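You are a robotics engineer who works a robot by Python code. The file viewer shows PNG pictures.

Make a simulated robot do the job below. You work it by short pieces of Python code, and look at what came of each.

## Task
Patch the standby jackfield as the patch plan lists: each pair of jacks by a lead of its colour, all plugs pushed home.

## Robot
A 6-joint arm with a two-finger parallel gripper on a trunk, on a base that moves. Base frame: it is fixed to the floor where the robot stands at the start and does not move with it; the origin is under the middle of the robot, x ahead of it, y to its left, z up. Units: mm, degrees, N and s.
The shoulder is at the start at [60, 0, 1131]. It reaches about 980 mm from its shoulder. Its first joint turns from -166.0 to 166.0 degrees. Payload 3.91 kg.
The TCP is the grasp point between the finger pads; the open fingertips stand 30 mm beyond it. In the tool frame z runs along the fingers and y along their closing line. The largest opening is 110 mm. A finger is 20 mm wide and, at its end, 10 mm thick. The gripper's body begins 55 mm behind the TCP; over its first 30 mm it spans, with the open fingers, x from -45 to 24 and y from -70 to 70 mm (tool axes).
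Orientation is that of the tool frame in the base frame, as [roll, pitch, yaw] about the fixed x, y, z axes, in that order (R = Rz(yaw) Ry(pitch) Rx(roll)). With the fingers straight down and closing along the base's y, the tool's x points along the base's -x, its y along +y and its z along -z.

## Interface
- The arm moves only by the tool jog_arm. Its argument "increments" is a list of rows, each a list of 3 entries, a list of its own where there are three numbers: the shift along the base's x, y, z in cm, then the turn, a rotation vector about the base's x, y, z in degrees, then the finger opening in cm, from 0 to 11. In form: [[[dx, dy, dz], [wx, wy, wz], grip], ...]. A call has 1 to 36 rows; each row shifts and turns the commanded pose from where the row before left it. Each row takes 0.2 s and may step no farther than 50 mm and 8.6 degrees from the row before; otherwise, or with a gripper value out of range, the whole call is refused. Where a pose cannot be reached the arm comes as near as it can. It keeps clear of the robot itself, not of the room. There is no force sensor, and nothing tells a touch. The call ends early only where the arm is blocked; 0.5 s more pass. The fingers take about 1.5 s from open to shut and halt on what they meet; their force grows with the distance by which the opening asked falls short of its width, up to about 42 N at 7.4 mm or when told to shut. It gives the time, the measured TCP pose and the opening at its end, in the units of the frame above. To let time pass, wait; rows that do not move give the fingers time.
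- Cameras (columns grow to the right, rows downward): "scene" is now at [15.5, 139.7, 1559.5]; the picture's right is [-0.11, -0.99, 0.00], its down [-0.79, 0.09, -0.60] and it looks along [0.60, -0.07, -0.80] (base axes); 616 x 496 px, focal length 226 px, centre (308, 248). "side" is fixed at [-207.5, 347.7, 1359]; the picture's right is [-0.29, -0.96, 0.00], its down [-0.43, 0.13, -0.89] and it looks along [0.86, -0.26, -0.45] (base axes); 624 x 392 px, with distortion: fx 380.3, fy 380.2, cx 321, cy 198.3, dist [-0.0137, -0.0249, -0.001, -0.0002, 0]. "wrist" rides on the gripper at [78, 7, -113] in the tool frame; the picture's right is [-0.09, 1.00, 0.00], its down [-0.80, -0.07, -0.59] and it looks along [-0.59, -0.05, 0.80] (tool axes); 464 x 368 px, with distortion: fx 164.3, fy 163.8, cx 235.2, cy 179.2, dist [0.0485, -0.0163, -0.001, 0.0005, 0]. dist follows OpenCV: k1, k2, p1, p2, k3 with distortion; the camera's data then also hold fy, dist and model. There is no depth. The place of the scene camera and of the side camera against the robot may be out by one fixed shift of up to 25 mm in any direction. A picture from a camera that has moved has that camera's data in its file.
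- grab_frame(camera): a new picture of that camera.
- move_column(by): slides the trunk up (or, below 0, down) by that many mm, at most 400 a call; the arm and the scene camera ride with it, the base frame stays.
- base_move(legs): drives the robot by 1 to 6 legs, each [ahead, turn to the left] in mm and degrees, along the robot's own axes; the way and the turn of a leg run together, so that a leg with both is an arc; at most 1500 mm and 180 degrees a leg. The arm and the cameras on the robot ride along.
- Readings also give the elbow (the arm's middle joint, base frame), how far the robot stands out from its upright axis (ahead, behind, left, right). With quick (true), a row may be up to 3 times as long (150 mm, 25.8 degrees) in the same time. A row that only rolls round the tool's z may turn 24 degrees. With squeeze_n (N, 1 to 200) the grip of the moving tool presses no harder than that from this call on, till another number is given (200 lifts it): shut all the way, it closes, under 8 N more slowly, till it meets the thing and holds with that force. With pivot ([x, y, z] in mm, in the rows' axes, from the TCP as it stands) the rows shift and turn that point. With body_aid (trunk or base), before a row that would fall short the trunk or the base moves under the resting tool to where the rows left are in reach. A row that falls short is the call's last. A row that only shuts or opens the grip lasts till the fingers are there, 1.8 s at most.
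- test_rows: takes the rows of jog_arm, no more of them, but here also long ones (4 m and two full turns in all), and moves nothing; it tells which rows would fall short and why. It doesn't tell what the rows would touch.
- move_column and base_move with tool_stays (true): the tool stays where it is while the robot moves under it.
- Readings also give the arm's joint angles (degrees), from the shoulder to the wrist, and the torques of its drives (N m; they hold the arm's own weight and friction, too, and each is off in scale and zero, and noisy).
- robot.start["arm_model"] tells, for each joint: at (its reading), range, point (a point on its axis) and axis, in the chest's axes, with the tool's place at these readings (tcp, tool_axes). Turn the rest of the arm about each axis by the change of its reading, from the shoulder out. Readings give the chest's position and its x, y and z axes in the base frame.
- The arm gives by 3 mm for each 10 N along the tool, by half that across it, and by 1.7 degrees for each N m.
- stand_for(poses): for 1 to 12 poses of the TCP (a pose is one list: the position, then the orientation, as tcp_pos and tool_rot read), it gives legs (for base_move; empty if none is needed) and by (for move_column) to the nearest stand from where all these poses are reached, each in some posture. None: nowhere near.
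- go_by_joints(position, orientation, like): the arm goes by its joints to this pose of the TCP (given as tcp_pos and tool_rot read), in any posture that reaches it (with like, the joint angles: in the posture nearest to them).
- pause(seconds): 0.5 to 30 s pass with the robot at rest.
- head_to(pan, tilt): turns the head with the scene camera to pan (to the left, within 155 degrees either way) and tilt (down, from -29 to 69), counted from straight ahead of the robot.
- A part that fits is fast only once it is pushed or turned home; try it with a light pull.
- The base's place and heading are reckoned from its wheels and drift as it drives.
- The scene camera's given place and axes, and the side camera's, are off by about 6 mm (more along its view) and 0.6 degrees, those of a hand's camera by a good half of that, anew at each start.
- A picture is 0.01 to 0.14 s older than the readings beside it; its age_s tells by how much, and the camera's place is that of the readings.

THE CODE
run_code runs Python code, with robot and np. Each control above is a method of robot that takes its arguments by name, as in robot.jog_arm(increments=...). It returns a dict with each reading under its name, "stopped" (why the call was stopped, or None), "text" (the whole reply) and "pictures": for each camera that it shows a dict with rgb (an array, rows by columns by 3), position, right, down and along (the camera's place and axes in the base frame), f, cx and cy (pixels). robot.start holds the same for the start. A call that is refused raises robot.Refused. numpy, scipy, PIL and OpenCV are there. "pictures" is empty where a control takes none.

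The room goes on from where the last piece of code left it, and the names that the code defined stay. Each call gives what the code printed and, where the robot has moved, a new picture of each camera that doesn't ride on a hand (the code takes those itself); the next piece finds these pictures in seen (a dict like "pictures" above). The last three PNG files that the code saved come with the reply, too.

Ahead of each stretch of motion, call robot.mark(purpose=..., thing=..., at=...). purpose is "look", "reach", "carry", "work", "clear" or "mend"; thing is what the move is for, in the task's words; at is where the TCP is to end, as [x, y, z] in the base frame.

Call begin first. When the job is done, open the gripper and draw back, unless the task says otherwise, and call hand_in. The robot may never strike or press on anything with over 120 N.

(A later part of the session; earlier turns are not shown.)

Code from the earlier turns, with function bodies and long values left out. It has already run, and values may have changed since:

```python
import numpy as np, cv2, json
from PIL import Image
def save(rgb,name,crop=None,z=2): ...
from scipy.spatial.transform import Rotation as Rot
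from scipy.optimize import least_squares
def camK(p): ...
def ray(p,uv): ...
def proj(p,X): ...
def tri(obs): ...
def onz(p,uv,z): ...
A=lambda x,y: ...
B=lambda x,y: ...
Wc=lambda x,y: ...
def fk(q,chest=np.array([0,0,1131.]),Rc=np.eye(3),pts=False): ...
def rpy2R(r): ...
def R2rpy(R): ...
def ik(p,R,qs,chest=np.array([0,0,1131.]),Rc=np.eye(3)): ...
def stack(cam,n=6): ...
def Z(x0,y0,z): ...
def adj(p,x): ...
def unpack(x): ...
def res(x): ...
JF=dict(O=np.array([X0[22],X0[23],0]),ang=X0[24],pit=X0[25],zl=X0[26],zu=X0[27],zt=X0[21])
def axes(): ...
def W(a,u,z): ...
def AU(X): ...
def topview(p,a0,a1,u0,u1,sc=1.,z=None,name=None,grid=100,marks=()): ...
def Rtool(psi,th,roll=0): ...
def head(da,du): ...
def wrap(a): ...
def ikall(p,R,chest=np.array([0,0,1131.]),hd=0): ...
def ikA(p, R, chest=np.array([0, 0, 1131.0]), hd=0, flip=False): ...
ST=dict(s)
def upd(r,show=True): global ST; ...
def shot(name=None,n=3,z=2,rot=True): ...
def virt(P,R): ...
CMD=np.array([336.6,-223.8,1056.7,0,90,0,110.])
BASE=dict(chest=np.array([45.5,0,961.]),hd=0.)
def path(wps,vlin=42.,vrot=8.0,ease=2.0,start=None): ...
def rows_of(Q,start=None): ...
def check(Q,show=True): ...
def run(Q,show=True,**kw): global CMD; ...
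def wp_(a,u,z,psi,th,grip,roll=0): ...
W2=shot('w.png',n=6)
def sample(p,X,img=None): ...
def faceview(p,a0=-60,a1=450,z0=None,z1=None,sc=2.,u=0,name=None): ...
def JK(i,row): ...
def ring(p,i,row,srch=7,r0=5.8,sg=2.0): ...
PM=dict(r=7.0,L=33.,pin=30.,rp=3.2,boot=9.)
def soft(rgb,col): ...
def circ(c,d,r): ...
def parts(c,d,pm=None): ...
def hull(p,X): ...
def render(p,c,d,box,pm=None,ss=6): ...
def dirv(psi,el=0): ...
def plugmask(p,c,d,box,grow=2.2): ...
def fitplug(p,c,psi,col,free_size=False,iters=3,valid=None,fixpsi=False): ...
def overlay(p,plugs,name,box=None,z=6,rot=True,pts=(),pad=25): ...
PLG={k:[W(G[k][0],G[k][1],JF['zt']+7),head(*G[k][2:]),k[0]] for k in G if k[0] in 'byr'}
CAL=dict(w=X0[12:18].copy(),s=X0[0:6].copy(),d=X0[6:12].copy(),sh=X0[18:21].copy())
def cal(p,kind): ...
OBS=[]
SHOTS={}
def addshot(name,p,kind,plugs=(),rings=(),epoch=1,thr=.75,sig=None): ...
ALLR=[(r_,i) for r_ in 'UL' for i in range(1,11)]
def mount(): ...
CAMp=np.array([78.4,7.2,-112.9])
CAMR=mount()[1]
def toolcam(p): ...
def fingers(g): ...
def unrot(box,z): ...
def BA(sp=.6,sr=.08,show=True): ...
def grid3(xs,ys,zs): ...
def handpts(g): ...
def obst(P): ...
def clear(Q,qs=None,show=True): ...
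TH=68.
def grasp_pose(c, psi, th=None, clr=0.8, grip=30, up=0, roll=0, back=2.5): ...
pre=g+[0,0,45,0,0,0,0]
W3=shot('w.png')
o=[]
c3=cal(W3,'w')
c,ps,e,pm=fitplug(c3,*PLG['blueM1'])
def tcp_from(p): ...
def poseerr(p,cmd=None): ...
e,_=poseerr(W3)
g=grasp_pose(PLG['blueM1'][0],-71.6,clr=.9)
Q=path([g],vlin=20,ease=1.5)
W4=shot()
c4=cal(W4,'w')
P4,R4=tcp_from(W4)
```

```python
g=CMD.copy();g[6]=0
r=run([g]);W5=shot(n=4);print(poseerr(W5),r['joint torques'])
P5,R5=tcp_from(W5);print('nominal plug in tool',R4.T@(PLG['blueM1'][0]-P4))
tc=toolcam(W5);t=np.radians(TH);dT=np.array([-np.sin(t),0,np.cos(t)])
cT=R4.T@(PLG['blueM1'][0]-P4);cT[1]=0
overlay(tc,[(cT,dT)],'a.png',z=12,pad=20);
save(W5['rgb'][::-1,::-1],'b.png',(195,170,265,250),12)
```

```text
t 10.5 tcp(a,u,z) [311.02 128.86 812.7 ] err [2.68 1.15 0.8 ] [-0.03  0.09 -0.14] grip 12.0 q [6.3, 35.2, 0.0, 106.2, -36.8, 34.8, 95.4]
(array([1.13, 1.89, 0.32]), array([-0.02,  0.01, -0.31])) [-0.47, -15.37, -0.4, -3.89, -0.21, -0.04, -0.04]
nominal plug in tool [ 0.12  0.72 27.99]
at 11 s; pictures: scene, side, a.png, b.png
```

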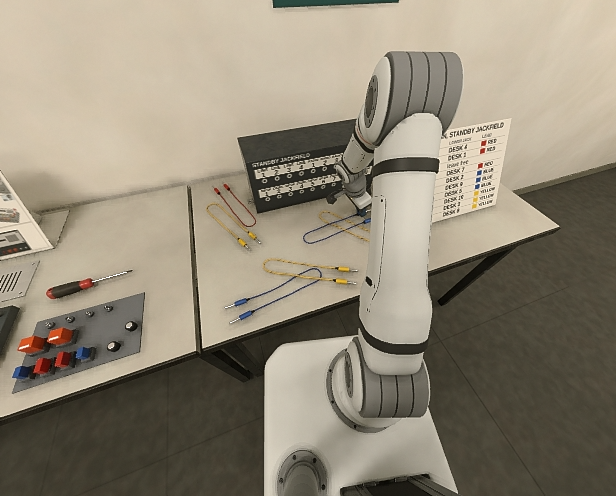

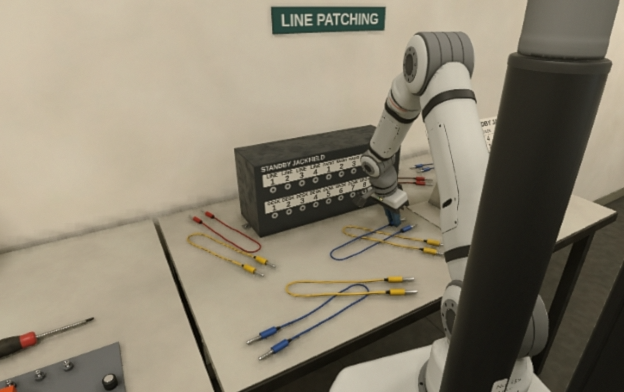

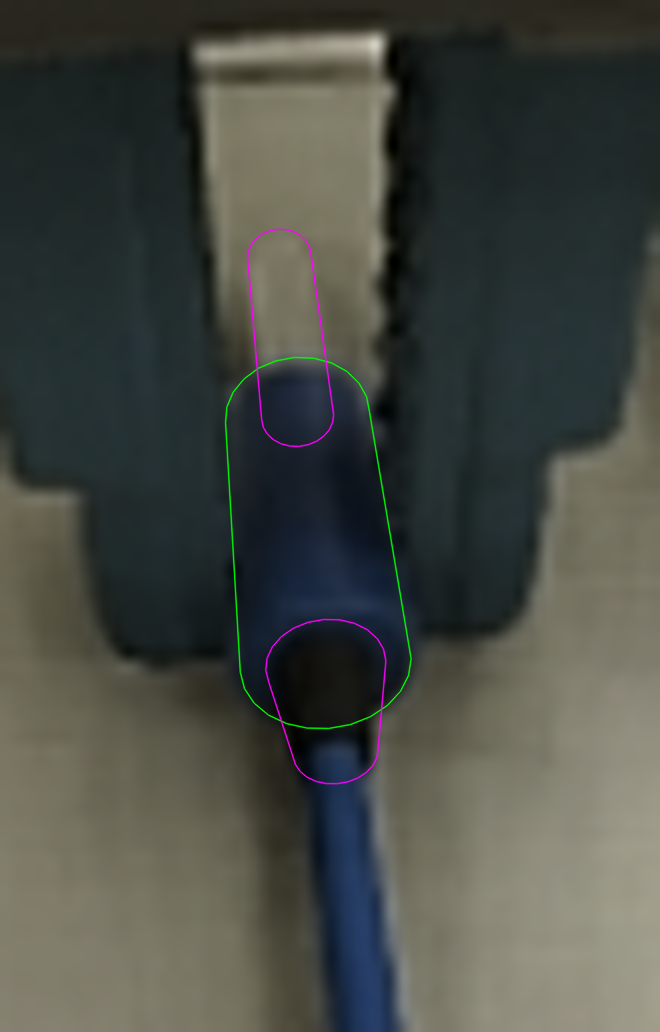

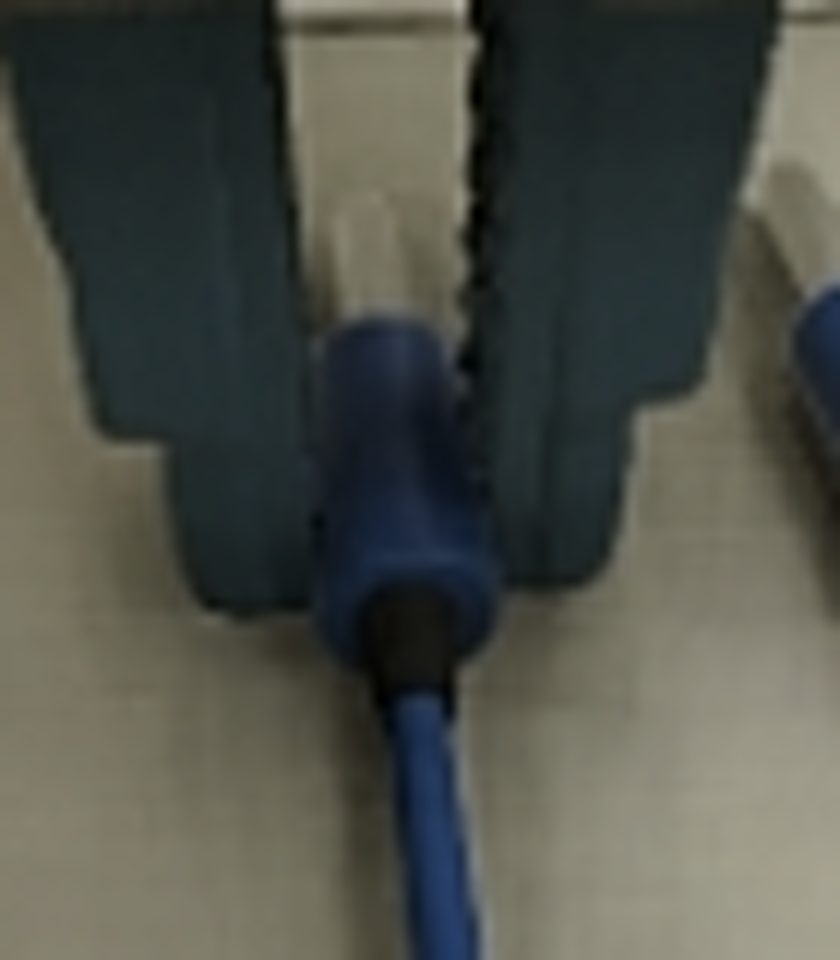

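```python
HOLD=dict(c=cT.copy(),th=TH)
def ins_pose(i,row,gap,roll=0,da=0,dz=0):
    ea,n=axes();psi=np.degrees(JF['ang']);R=Rtool(psi,HOLD['th'],roll)
    c=JK(i,row)+n*(PM['L']/2+PM['pin']+gap)+ea*da+[0,0,dz]
    return np.r_[c-R@HOLD['c'],psi,HOLD['th'],roll,0]
tgt=ins_pose(5,'L',10);tgt[:3]-=[.8,1.5,.5]
up=CMD+[0,0,45,0,0,0,0];up[:3]+=W(-8,0,0)-W(0,0,0)
mid=(up+tgt)/2;mid[2]=885;mid[:3]+=W(0,12,0)-W(0,0,0)
Q=path([up,mid,tgt],vlin=35);clear(Q)
robot.mark(purpose='carry',thing='blue lead to DESK 5',at=ins_pose(5,'L',-30)[:3].round().tolist())
r=run(Q);W6=shot('w.png',n=4);print(poseerr(W6))
c6=cal(W6,'w');print([(i,ring(c6,i,'L')[1:]) for i in range(1,11)])
overlay(toolcam(W6),[(cT,dT)],'a.png',z=12,pad=20);
```

```text
rows 14 ok min [ -0.  23.   0. 106. -36.  22. -24.] max [  6.  34.   0. 113.  13.  39.  94.] min|J6| 22.0 step 14.0
clear[box,card,wall,table] fingers [ 47.  112.2 309.    8.8] body [ 46.  88. 308.  82.] cam/wrist [ 72. 116. 334.  97.] arm [ 80. 127. 341. 171.]
t 13.8 tcp(a,u,z) [172.65  68.52 864.8 ] err [-1.02 -0.12 -0.26] [-0.18 -0.04  0.44] grip 12.0 q [-0.2, 27.3, 0.0, 109.8, 12.9, 21.9, -24.2]
(array([-1.16, -0.41,  1.43]), array([-0.04,  0.04,  0.12]))
[(1, (0.8191220164299011, array([-2.11, -0.61]))), (2, (0.8581482172012329, array([-1.63, -0.68]))), (3, (0.8522228002548218, array([-1.2 , -0.65]))), (4, (0.868270993232727, array([-0.95, -0.47]))), (5, (0.7532923817634583, array([ 0.14, -0.27]))), (6, (0.4252185821533203, array([ 0.36, -0.55]))), (7, (0.8849159479141235, array([-0.77, -0.32]))), (8, (0.8656385540962219, array([-0.97, -0.34]))), (9, (0.909891664981842, array([-1.46, -0.29]))), (10, (0.9052204489707947, array([-1.81, -0.2 ])))]
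at 14 s; pictures: scene, side, w.png, a.png
```

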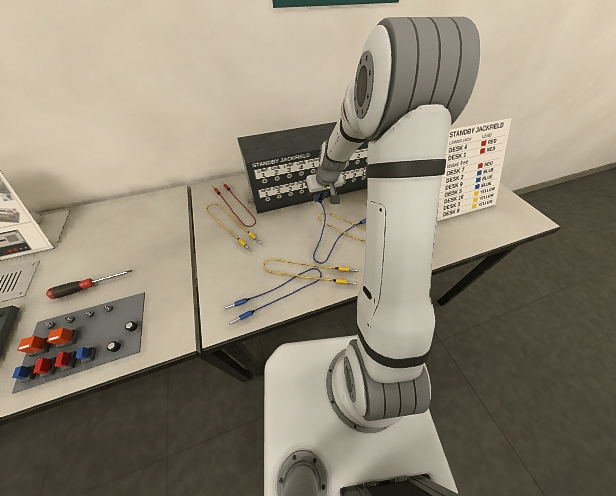

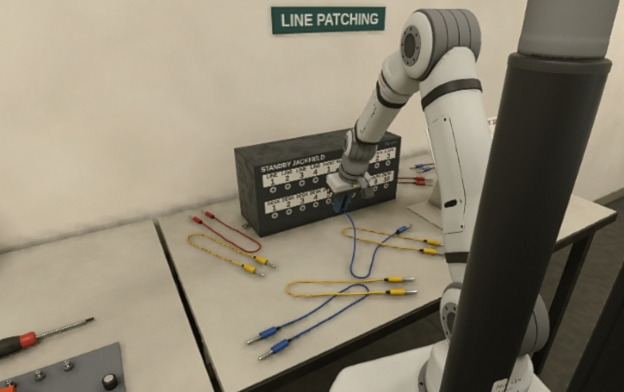

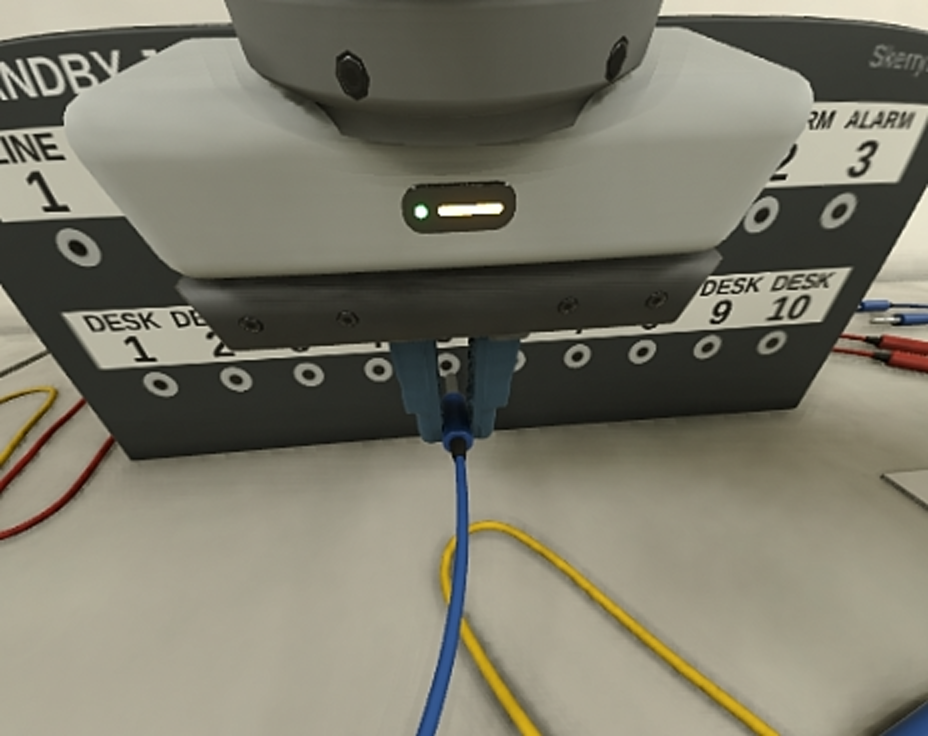

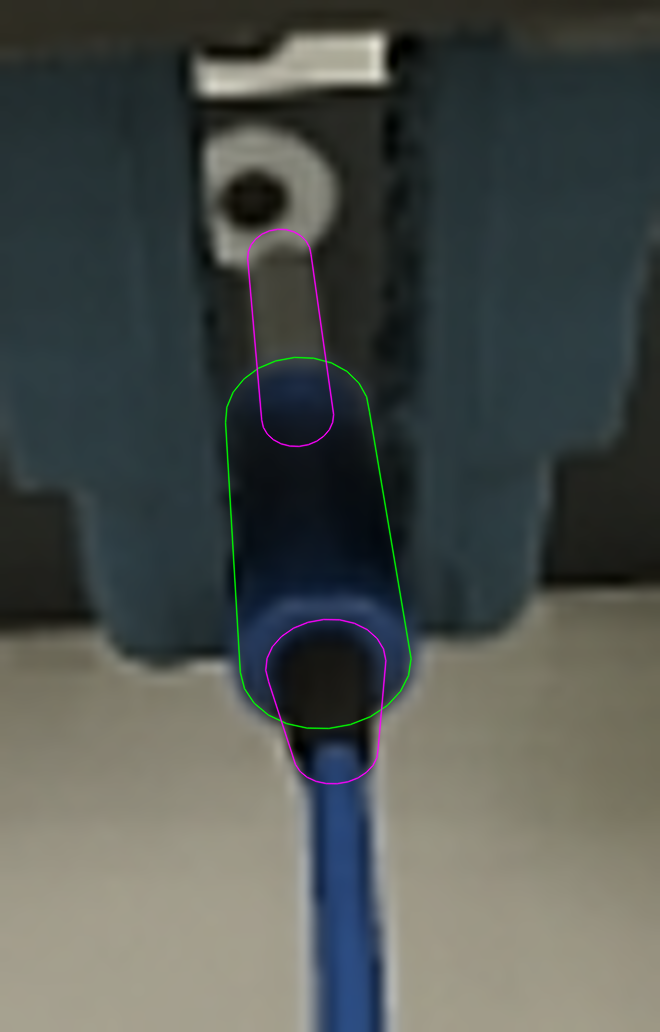

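```python
def enh(im):
    x=im.astype(float);lo,hi=np.percentile(x,[1,99.5]);return np.clip((x-lo)/(hi-lo)*255,0,255).astype(np.uint8)
def tile(ims,name,cols=3):
    h=max(i.shape[0] for i in ims);w=max(i.shape[1] for i in ims);rows=-(-len(ims)//cols);T=np.zeros((rows*h,cols*w,3),np.uint8)
    for k,i in enumerate(ims): T[k//cols*h:k//cols*h+i.shape[0],k%cols*w:k%cols*w+i.shape[1]]=i
    Image.fromarray(T).save(name)
ims=[]
for nm,k in(('W2','blueM2'),('W2','blueM1'),('W1','yelF2'),('W3','yelM1'),('W3','yelM2'),('W3','blueM2')):
    p=adj(SHOTS[nm]['p'],CAL['w']+SHOTS[nm]['e']);c,ps,e,pm=fitplug(p,*PLG[k]);ims.append(enh(overlay(p,[(c,dirv(ps))],None,z=10,pad=4)))
tile(ims,'a.png')
def ring2(p,i,row,srch=4):
    return ring(p,i,row,srch=srch,r0=6.1,sg=1.9)
def locate(p,rings,thr=.8,free_pitch=False,show=True):
    # pose of this picture's camera against the jackfield, from the rings; the given pose is the prior
    c=cal(p,'w');e=np.zeros(6)
    for it in range(2):
        cc=adj(c,e);ob=[]
        for row,i in rings:
            uv=proj(cc,JK(i,row))[0]
            if not(12<uv[0]<452 and 12<uv[1]<356): continue
            uv,sco,dd=ring2(cc,i,row,5 if it==0 else 2.5)
            if uv is not None and sco>thr: ob.append((row,i,uv,sco))
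        X=np.array([JK(i,row) for row,i,_,_ in ob]);U=np.array([o[2] for o in ob])
        f=lambda e:np.r_[((proj(adj(c,e),X)-U)/.12).ravel(),e[:3]/2.,e[3:]/.25]
        r=least_squares(f,e,loss='soft_l1');e=r.x
    cc=adj(c,e)
    if show: print('locate e',e,'res',[(o[0]+str(o[1]),*(d.round(2).tolist())) for o,d in zip(ob,proj(cc,X)-U)])
    return cc,ob
cc,ob=locate(W6,[(r_,i) for r_,i in ALLR if not(r_=='L' and i in(4,5,6))])
faceview(cc,-30,420,810,950,2.5,name='b.png');
```

```text
locate e [ 0.79  0.41  0.25  0.01  0.4  -0.08] res [('U1', -0.08, -0.02), ('U9', -0.02, -0.02), ('U10', -0.04, -0.02), ('L1', 0.07, -0.05), ('L2', 0.03, 0.02), ('L3', 0.02, 0.05), ('L7', 0.02, -0.02), ('L8', 0.02, 0.03), ('L9', -0.06, 0.04), ('L10', 0.06, 0.01)]
at 14 s; pictures: a.png, b.png
```

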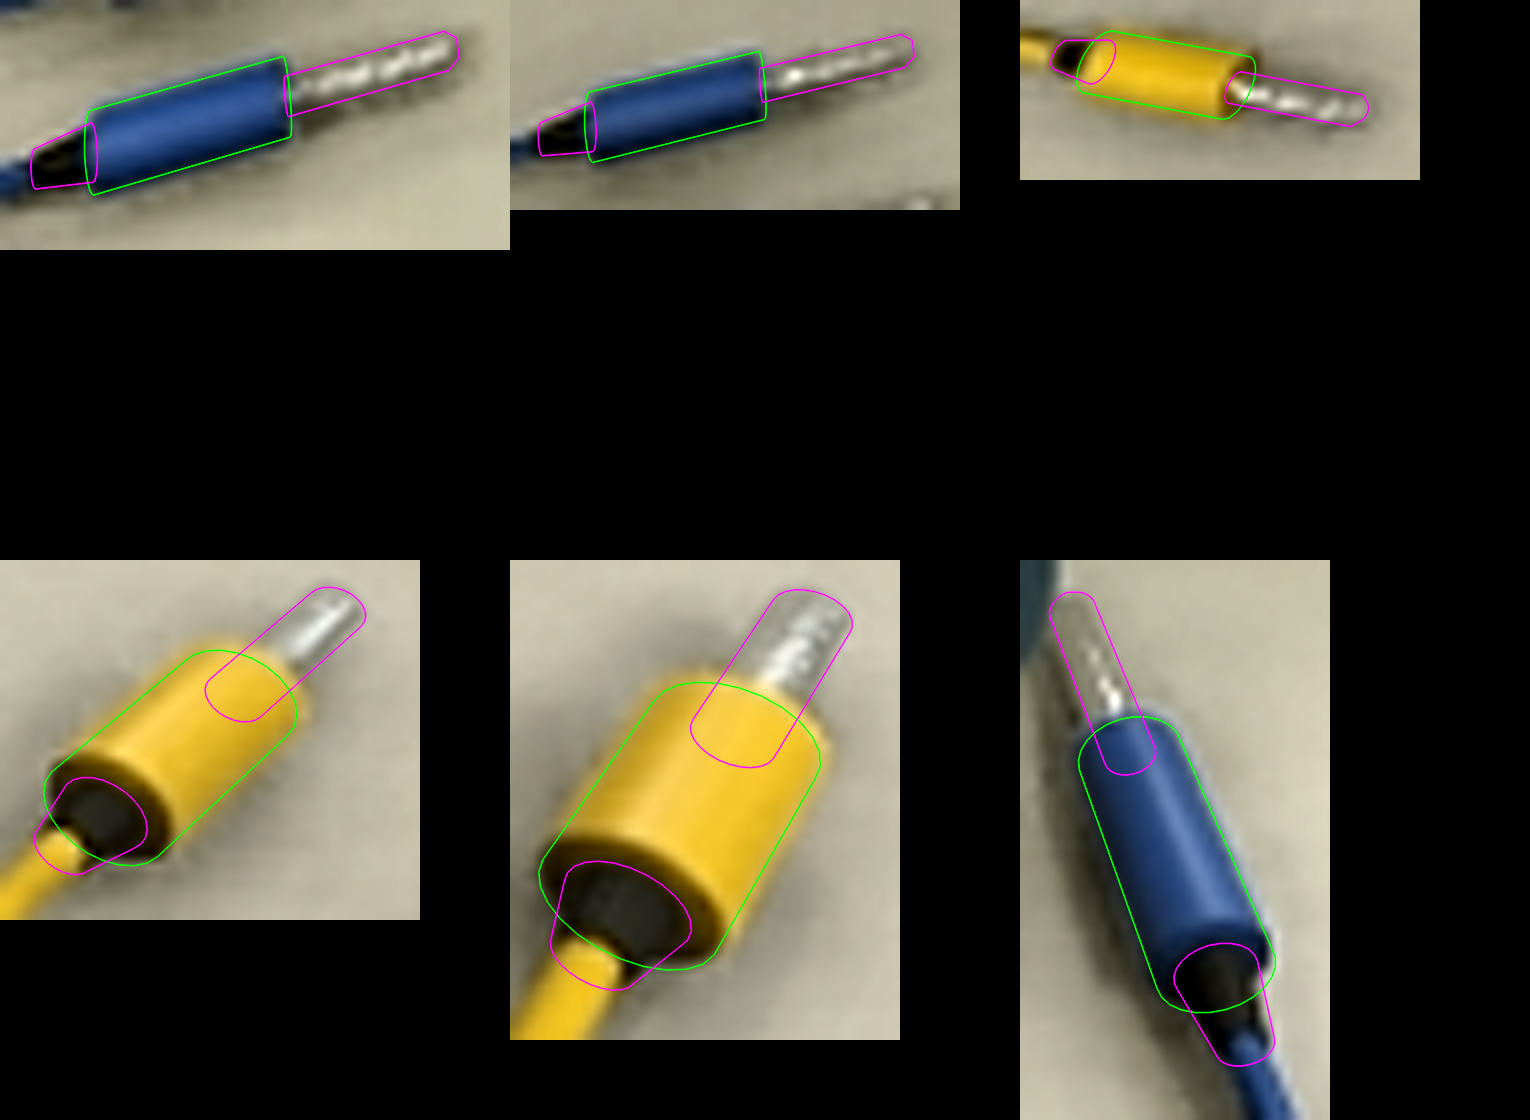

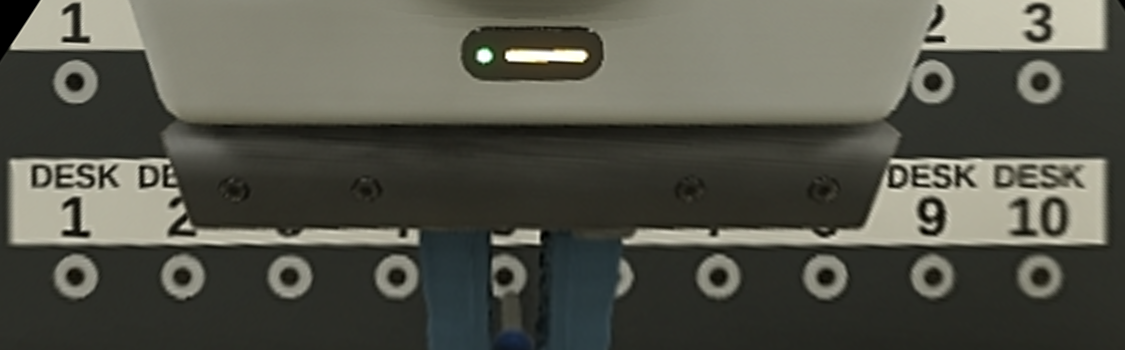

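```python
SHOTS['W6']=dict(p=W6,kind='w',epoch=1)
OBS+=[('W6','r',(o[0],o[1]),o[2],.12) for o in ob]
BA(sp=.7,sr=.15);
def parts(c,d,pm=None):
    m=pm or PM;h=m['L']/2
    return dict(s=np.r_[circ(c-d*h,d,m['r']),circ(c+d*h,d,m['r'])],
      p=np.r_[circ(c+d*h,d,m['rp']),circ(c+d*(h+m['pin']-4),d,m['rp']),circ(c+d*(h+m['pin']),d,.8)],
      b=np.r_[circ(c-d*h,d,4.0),circ(c-d*(h+m['boot']),d,3.)])
def handview(p,c,d,name,extra=(),gain=.6):
    tc=toolcam(p);tc['rgb']=(255*(p['rgb']/255.)**gain).astype(np.uint8);box=(216,138,258,202)
    rc=circ(c-d*PM['L']/2,d,PM['r']);rc=np.r_[rc,rc[:1]]
    a=overlay(tc,[(c,d)],None,box=box,z=15,pts=[rc,c-d*PM['L']/2,c+d*(PM['L']/2+PM['pin'])]+list(extra));b=overlay(tc,[],None,box=box,z=15)
    tile([a,b],name,2)
handview(W6,cT,dT,'a.png')
def toolpose(cc):
    K,d,R,c=camK(cc);K2,d2,Rt,ct=camK(adj(virt(np.zeros(3),np.eye(3)),CAL['w']))
    Rw=R.T@Rt;return c-Rw@ct,Rw
cc,ob=locate(W6,[(r_,i) for r_,i in ALLR if not(r_=='L' and i in(4,5,6))])
P,R=toolpose(cc);tip=P+R@(cT+dT*46);print('tip-jack',AU(tip)-AU(JK(5,'L')),'axis',np.degrees(np.arcsin([(R@dT)@axes()[0],(R@dT)[2]])))
```

```text
cost 18.1 n 245
w [-1.79  0.06 -1.21  0.31 -0.37 -0.08] +- [0.38 0.36 0.53 0.1  0.11 0.09]
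s [ 1.75 -1.05 -0.78  0.2  -0.38  0.17] d [-0.7   2.13  1.3   0.05 -0.   -0.14] sh [ 3.7  -7.54 -7.78] odo [ 0.38 -0.04 -0.02]
zt,ox,oy,ang,pit,zl,zu [780.24 703.42 201.36   0.23  42.79 839.5  917.17] 13.08 +- [0.77 1.05 0.85 0.   0.1  0.71 0.65]
fing [[-0.1, -0.3], [-0.1, 0.5], [-0.1, 0.1], [0.1, 0.0], [-0.1, -0.4], [0.4, -0.4]]
W0 [ 0.01  0.09 -0.01  0.06 -0.05  0.02]
W1 [ 0.28  0.43  0.06  0.11 -0.09 -0.01]
W2 [-0.22 -0.02 -0.34 -0.11 -0.15  0.  ]
W3 [-0.2  -0.34  0.14  0.01  0.04  0.03]
W6 [-0.    0.07 -0.    0.01  0.2  -0.06]
locate e [ 0.05  0.06 -0.    0.01  0.21 -0.07] res [('U1', -0.06, 0.0), ('U9', -0.02, 0.0), ('U10', -0.04, -0.0), ('L1', 0.06, -0.06), ('L2', 0.01, 0.0), ('L3', 0.01, 0.04), ('L7', 0.02, -0.03), ('L8', 0.03, 0.02), ('L9', -0.04, 0.02), ('L10', 0.08, -0.01)]
tip-jack [ 1.93 11.68  1.02] axis [ 0.19 -0.05]
at 14 s; pictures: a.png
```

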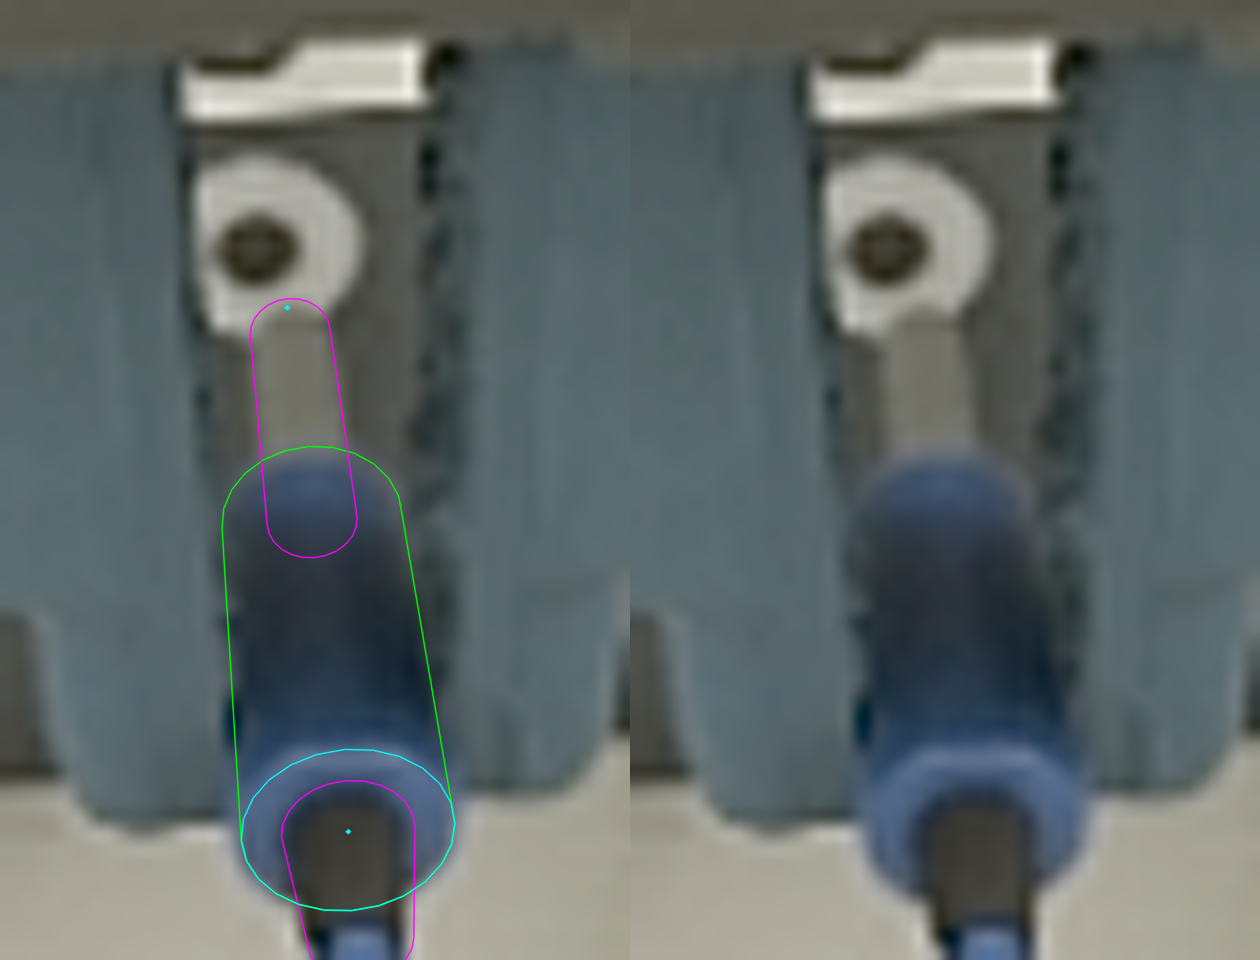

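```python
def shift(da=0,du=0,dz=0,base=None):
    ea,n=axes();q=(CMD if base is None else base).copy();q[:3]+=ea*da+n*du+[0,0,dz];return q
def measure(i,row,skip=(),name=None,show=True,thr=.8):
    p=shot(n=4);cc,ob=locate(p,[(r_,j) for r_,j in ALLR if not(r_==row and abs(j-i)<=1) and (r_,j) not in skip and (r_,j) not in FILLED],show=False,thr=thr)
    P,R=toolpose(cc);t=np.radians(HOLD['th']);d=HOLD.get('d',np.array([-np.sin(t),0,np.cos(t)]));tip=P+R@(HOLD['c']+d*46);e=AU(tip)-AU(JK(i,row))
    ax=np.degrees(np.arcsin([(R@d)@axes()[0],(R@d)[2]]))
    if show: print('tip-jack',e,'axis',ax,'rings',[o[0]+str(o[1]) for o in ob],'hand-cmd(a,u,z)',AU(P)-AU(CMD[:3]),'tq',ST['joint torques'])
    if name: handview(p,HOLD['c'],d,name,extra=[(JK(i,row)-P)@R])
    return e,ax,p
FILLED=set()
robot.mark(purpose='work',thing='push the blue plug into DESK 5',at=ins_pose(5,'L',-30)[:3].round().tolist())
r=run(path([shift(-2.1,-9.2,-.6)],vlin=10,ease=1))
e,ax,p=measure(5,'L',name='a.png')
```

```text
t 14.7 tcp(a,u,z) [169.72  58.05 864.7 ] err [-0.51  0.35  0.24] [-0.09 -0.02  0.07] grip 12.0 q [-0.6, 28.4, 0.0, 108.1, 12.1, 22.4, -22.9]
tip-jack [-0.21  1.95 -0.17] axis [-0.08 -0.07] rings ['U1', 'U9', 'U10', 'L1', 'L2', 'L3', 'L7', 'L8', 'L9', 'L10'] hand-cmd(a,u,z) [0.81 0.67 0.93] tq [-0.59, -14.02, -0.46, -4.69, 0.11, -0.36, -0.06]
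at 15 s; pictures: scene, side, a.png
```

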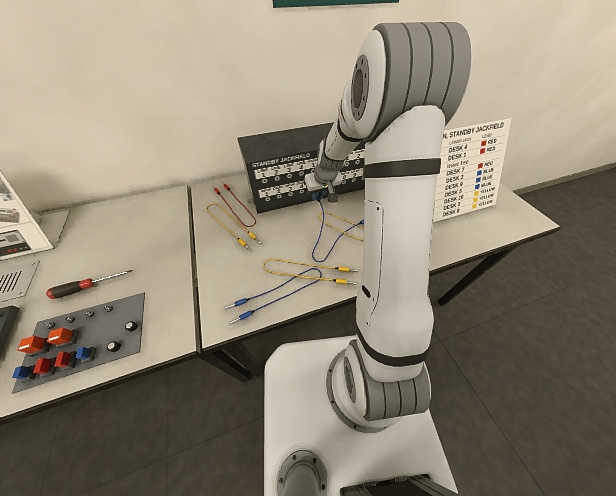

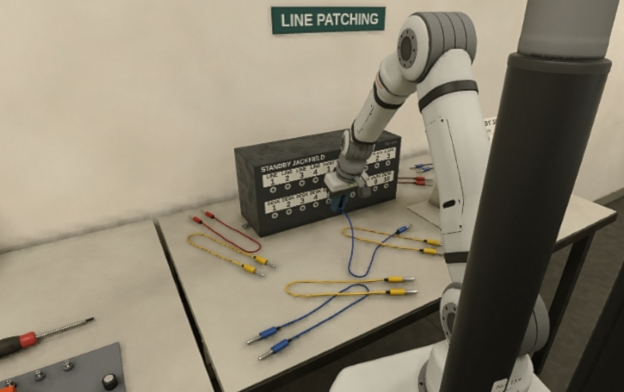

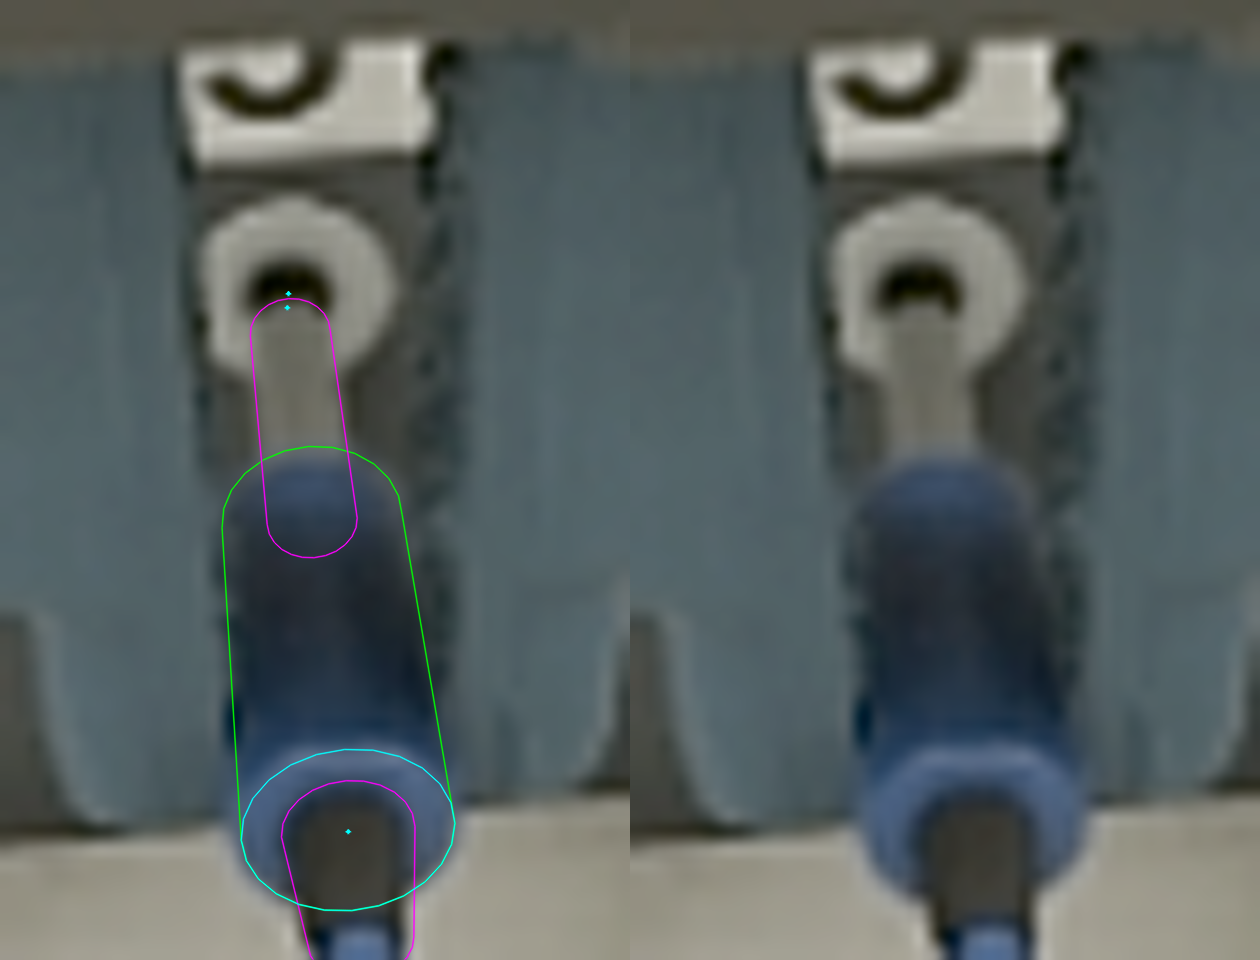

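```python
r=run(path([shift(0,-12,.5)],vlin=5,ease=1))
e,ax,p=measure(5,'L',name='a.png')
```

```text
t 15.8 tcp(a,u,z) [169.11  45.69 866.7 ] err [-0.3   1.03  1.74] [-0.16 -0.14 -0.16] grip 12.0 q [-1.0, 29.5, 0.0, 105.9, 11.0, 23.2, -21.4]
tip-jack [-0.17 -9.21  0.9 ] axis [0.   0.02] rings ['U1', 'U2', 'U9', 'U10', 'L1', 'L2', 'L3', 'L7', 'L8', 'L9', 'L10'] hand-cmd(a,u,z) [0.75 1.55 1.41] tq [-2.59, -13.89, -0.35, -3.92, 0.17, -0.3, -0.09]
at 16 s; pictures: scene, side, a.png
```

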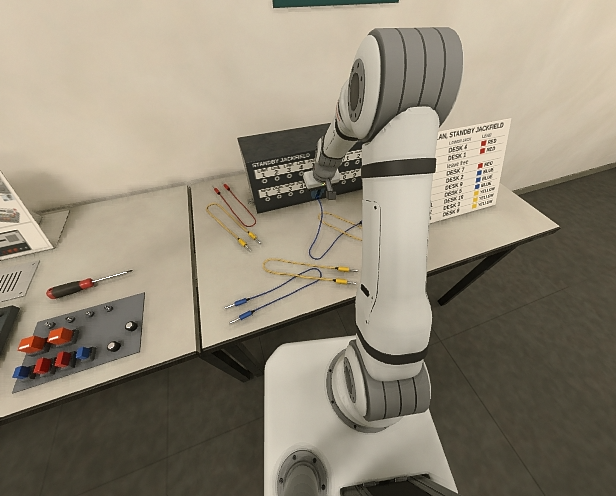

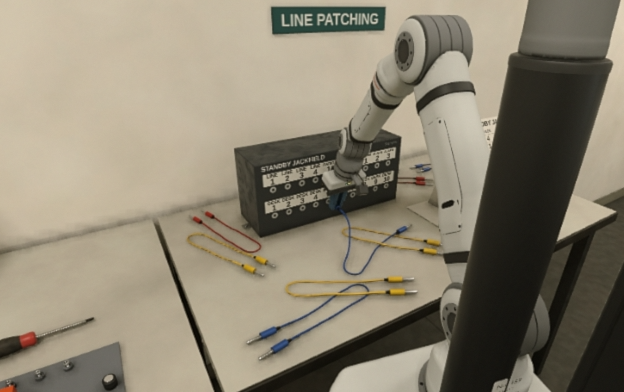

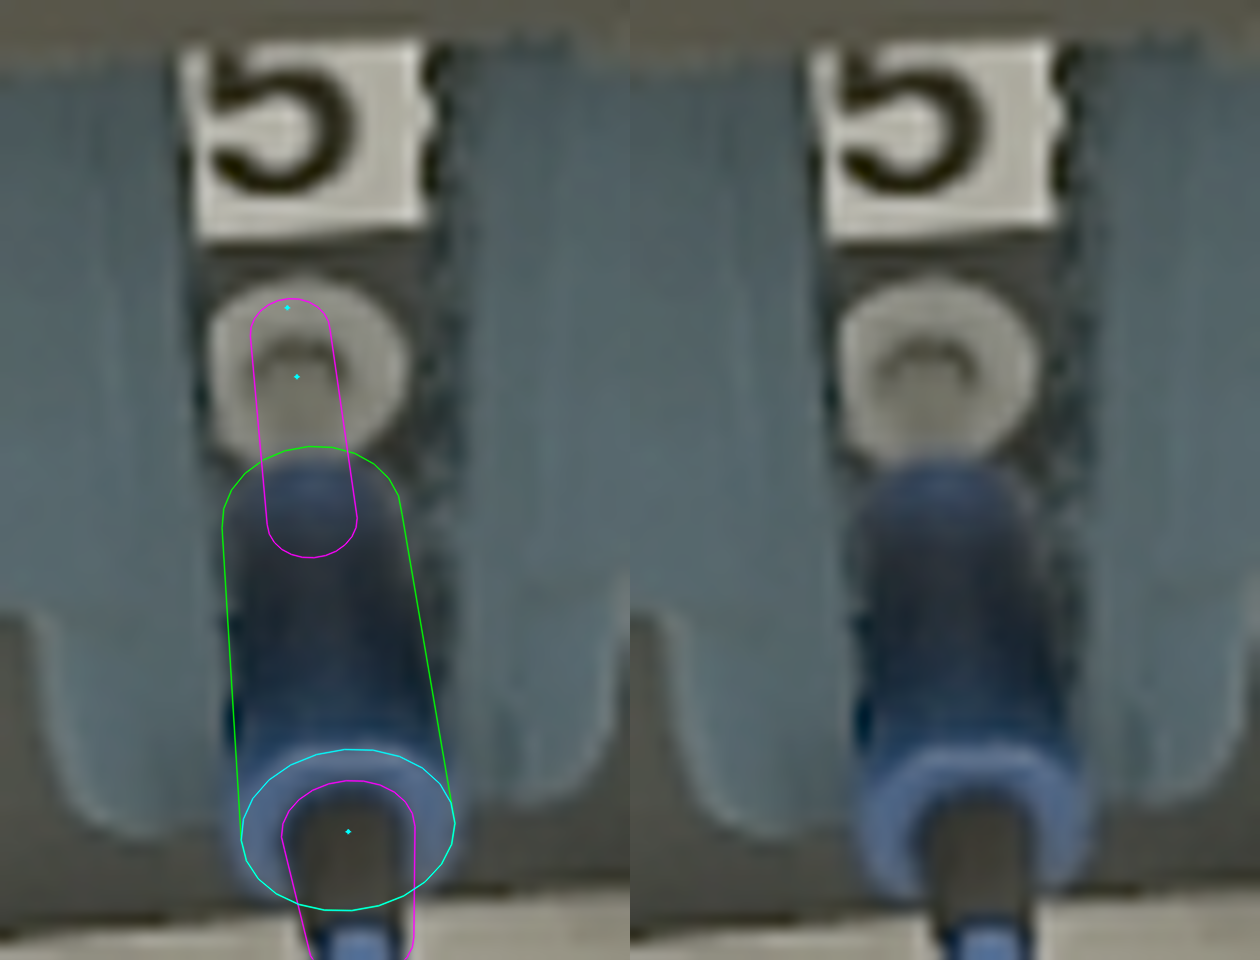

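```python
r=run(path([shift(0,-21.5,-.2)],vlin=7,ease=1))
e,ax,p=measure(5,'L',name='a.png')
```

```text
t 17.2 tcp(a,u,z) [169.57  28.65 865.4 ] err [-4.54 -0.43  0.64] [-0.09  0.39  0.01] grip 12.0 q [-1.4, 31.9, 0.0, 101.7, 9.5, 25.7, -19.4]
tip-jack [  0.04 -27.77  -0.09] axis [ 0.08 -0.61] rings ['U2', 'U8', 'U9', 'L1', 'L2', 'L3', 'L7', 'L8', 'L9', 'L10'] hand-cmd(a,u,z) [0.91 4.19 1.24] tq [-3.74, -15.2, -0.46, -7.14, 0.43, -1.42, -0.08]
at 17 s; pictures: scene, side, a.png
```

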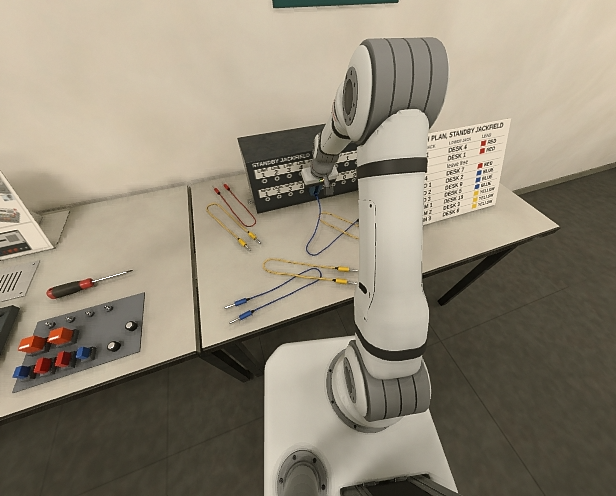

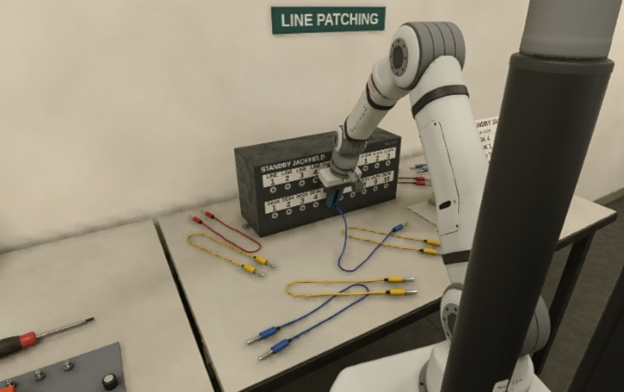

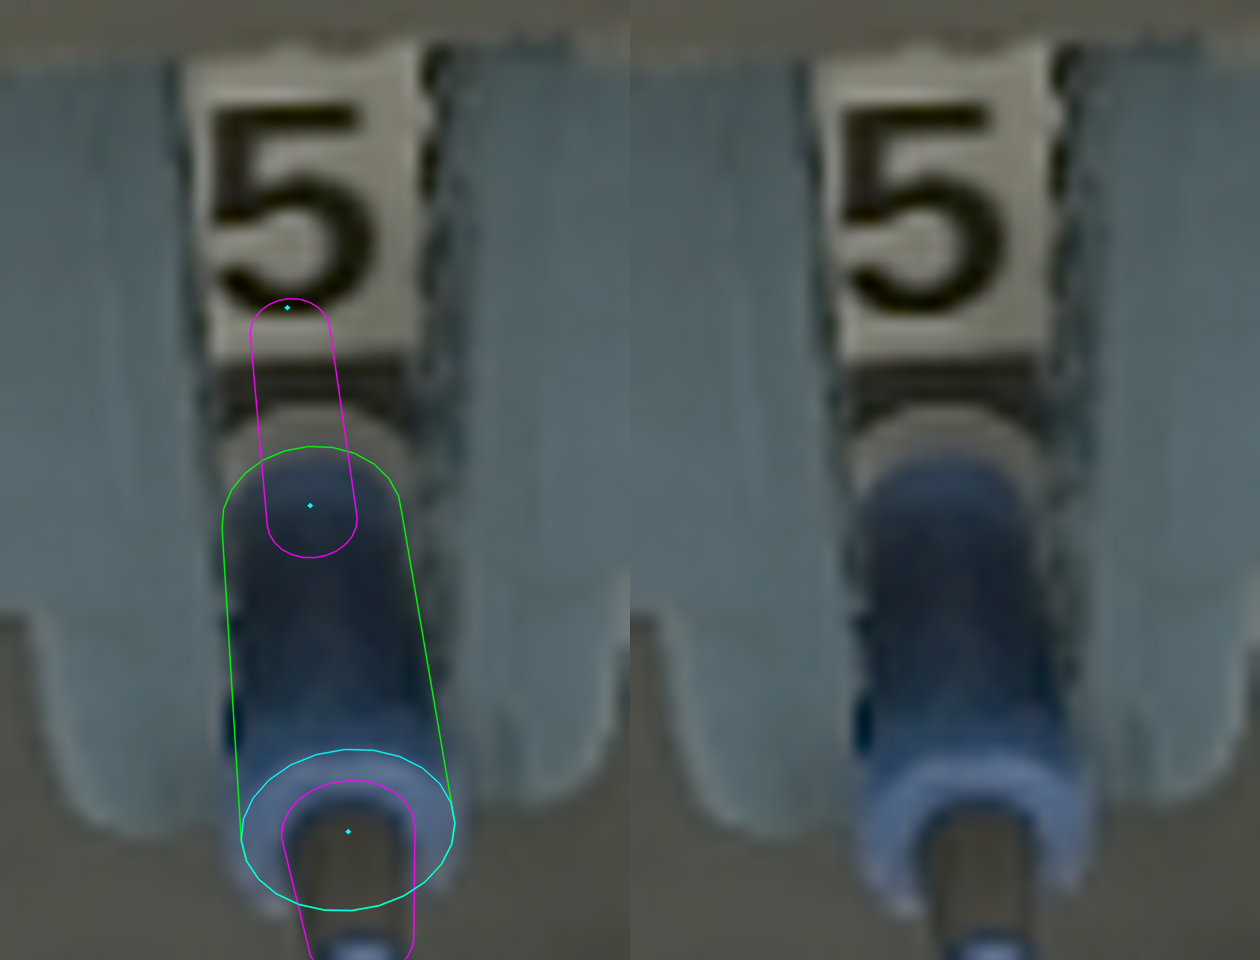

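```python
r=run(path([shift(0,-6,0)],vlin=4,ease=1))
e,ax,p=measure(5,'L',name='a.png')
```

```text
t 18.1 tcp(a,u,z) [169.27  25.09 864.6 ] err [-6.99 -0.69 -0.16] [-0.38  0.83  0.04] grip 12.0 q [-1.5, 32.4, 0.0, 100.6, 9.0, 26.6, -19.0]
tip-jack [  0.09 -30.7   -0.14] axis [ 0.04 -0.72] rings ['U2', 'U8', 'U9', 'L1', 'L2', 'L3', 'L7', 'L8', 'L9', 'L10'] hand-cmd(a,u,z) [0.99 7.22 1.29] tq [-3.62, -16.42, -0.44, -9.32, 0.68, -2.38, -0.07]
at 18 s; pictures: scene, side, a.png
```

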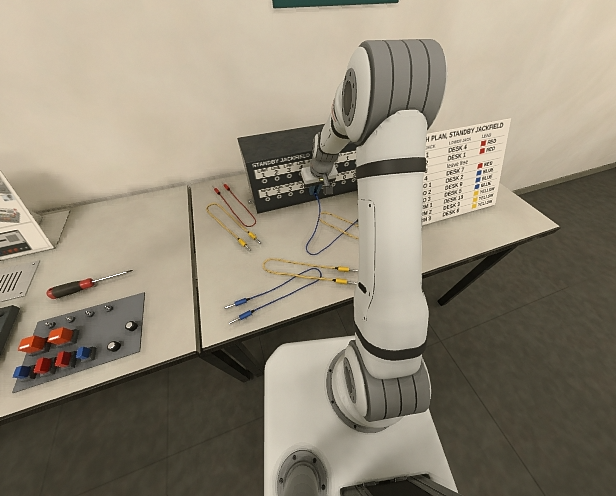

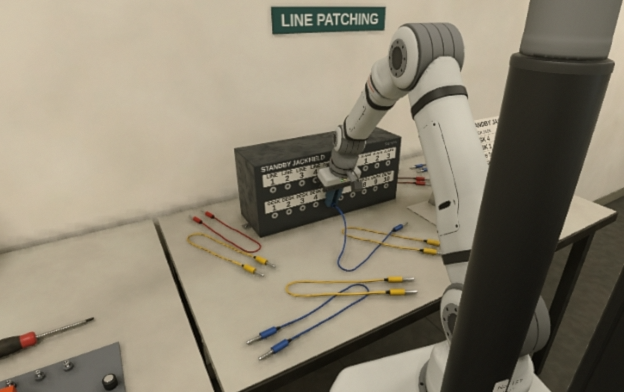

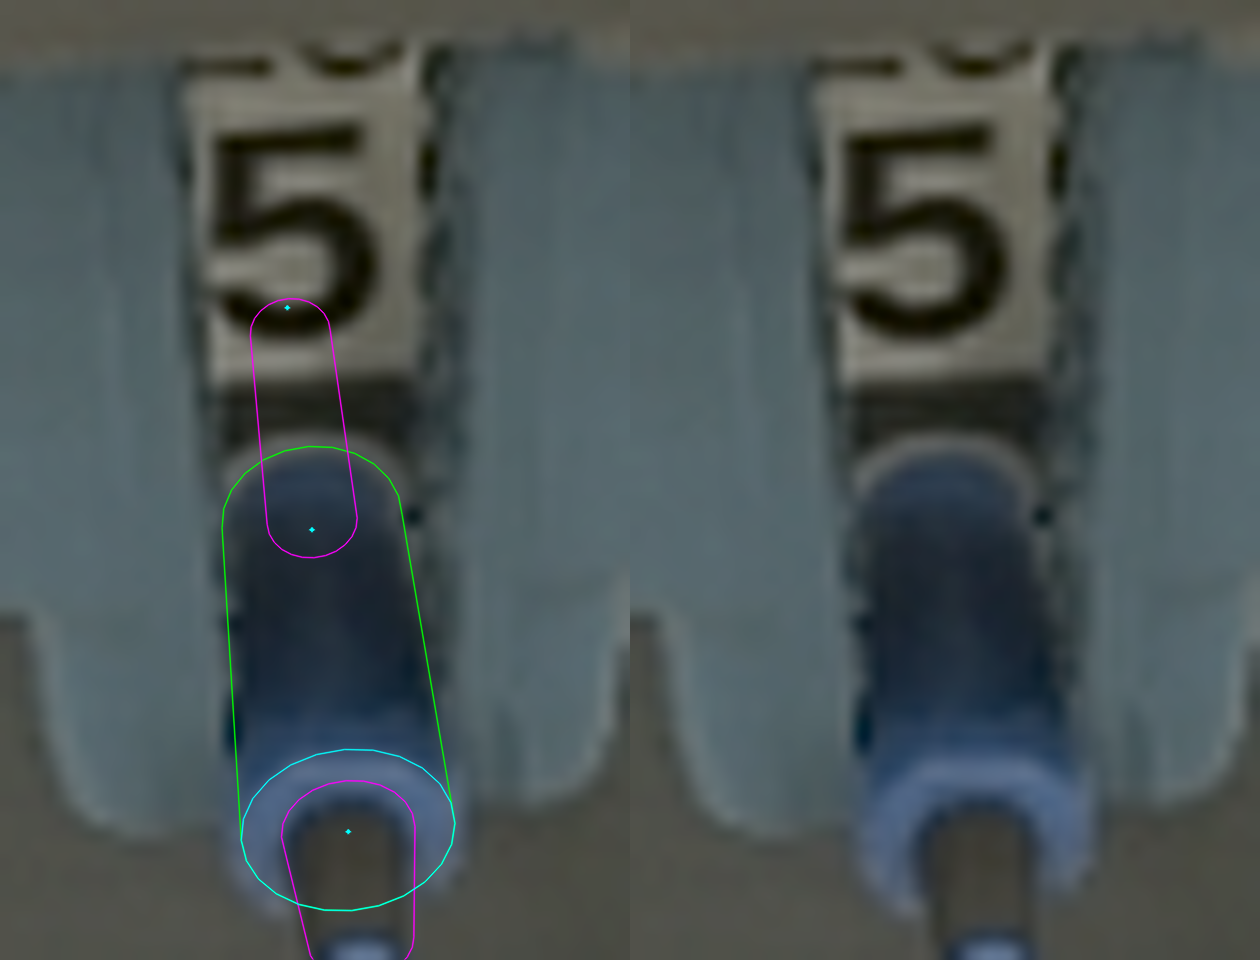

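```python
r=run(path([shift(0,-4,0)],vlin=4,ease=1))
e,ax,p=measure(5,'L',name='a.png')
```

```text
t 18.6 tcp(a,u,z) [169.32  24.9  864.9 ] err [-10.68  -1.6    0.14] [-0.43  1.44  0.08] grip 12.0 q [-1.5, 32.7, 0.0, 100.0, 8.5, 27.5, -18.3]
tip-jack [  0.1  -30.76  -0.42] axis [-0.02 -1.39] rings ['U2', 'U8', 'U9', 'L1', 'L2', 'L3', 'L7', 'L8', 'L9', 'L10'] hand-cmd(a,u,z) [ 1.08 10.84  1.67] tq [-4.97, -16.17, -0.41, -12.11, 1.04, -3.5, -0.08]
at 19 s; pictures: scene, side, a.png
```

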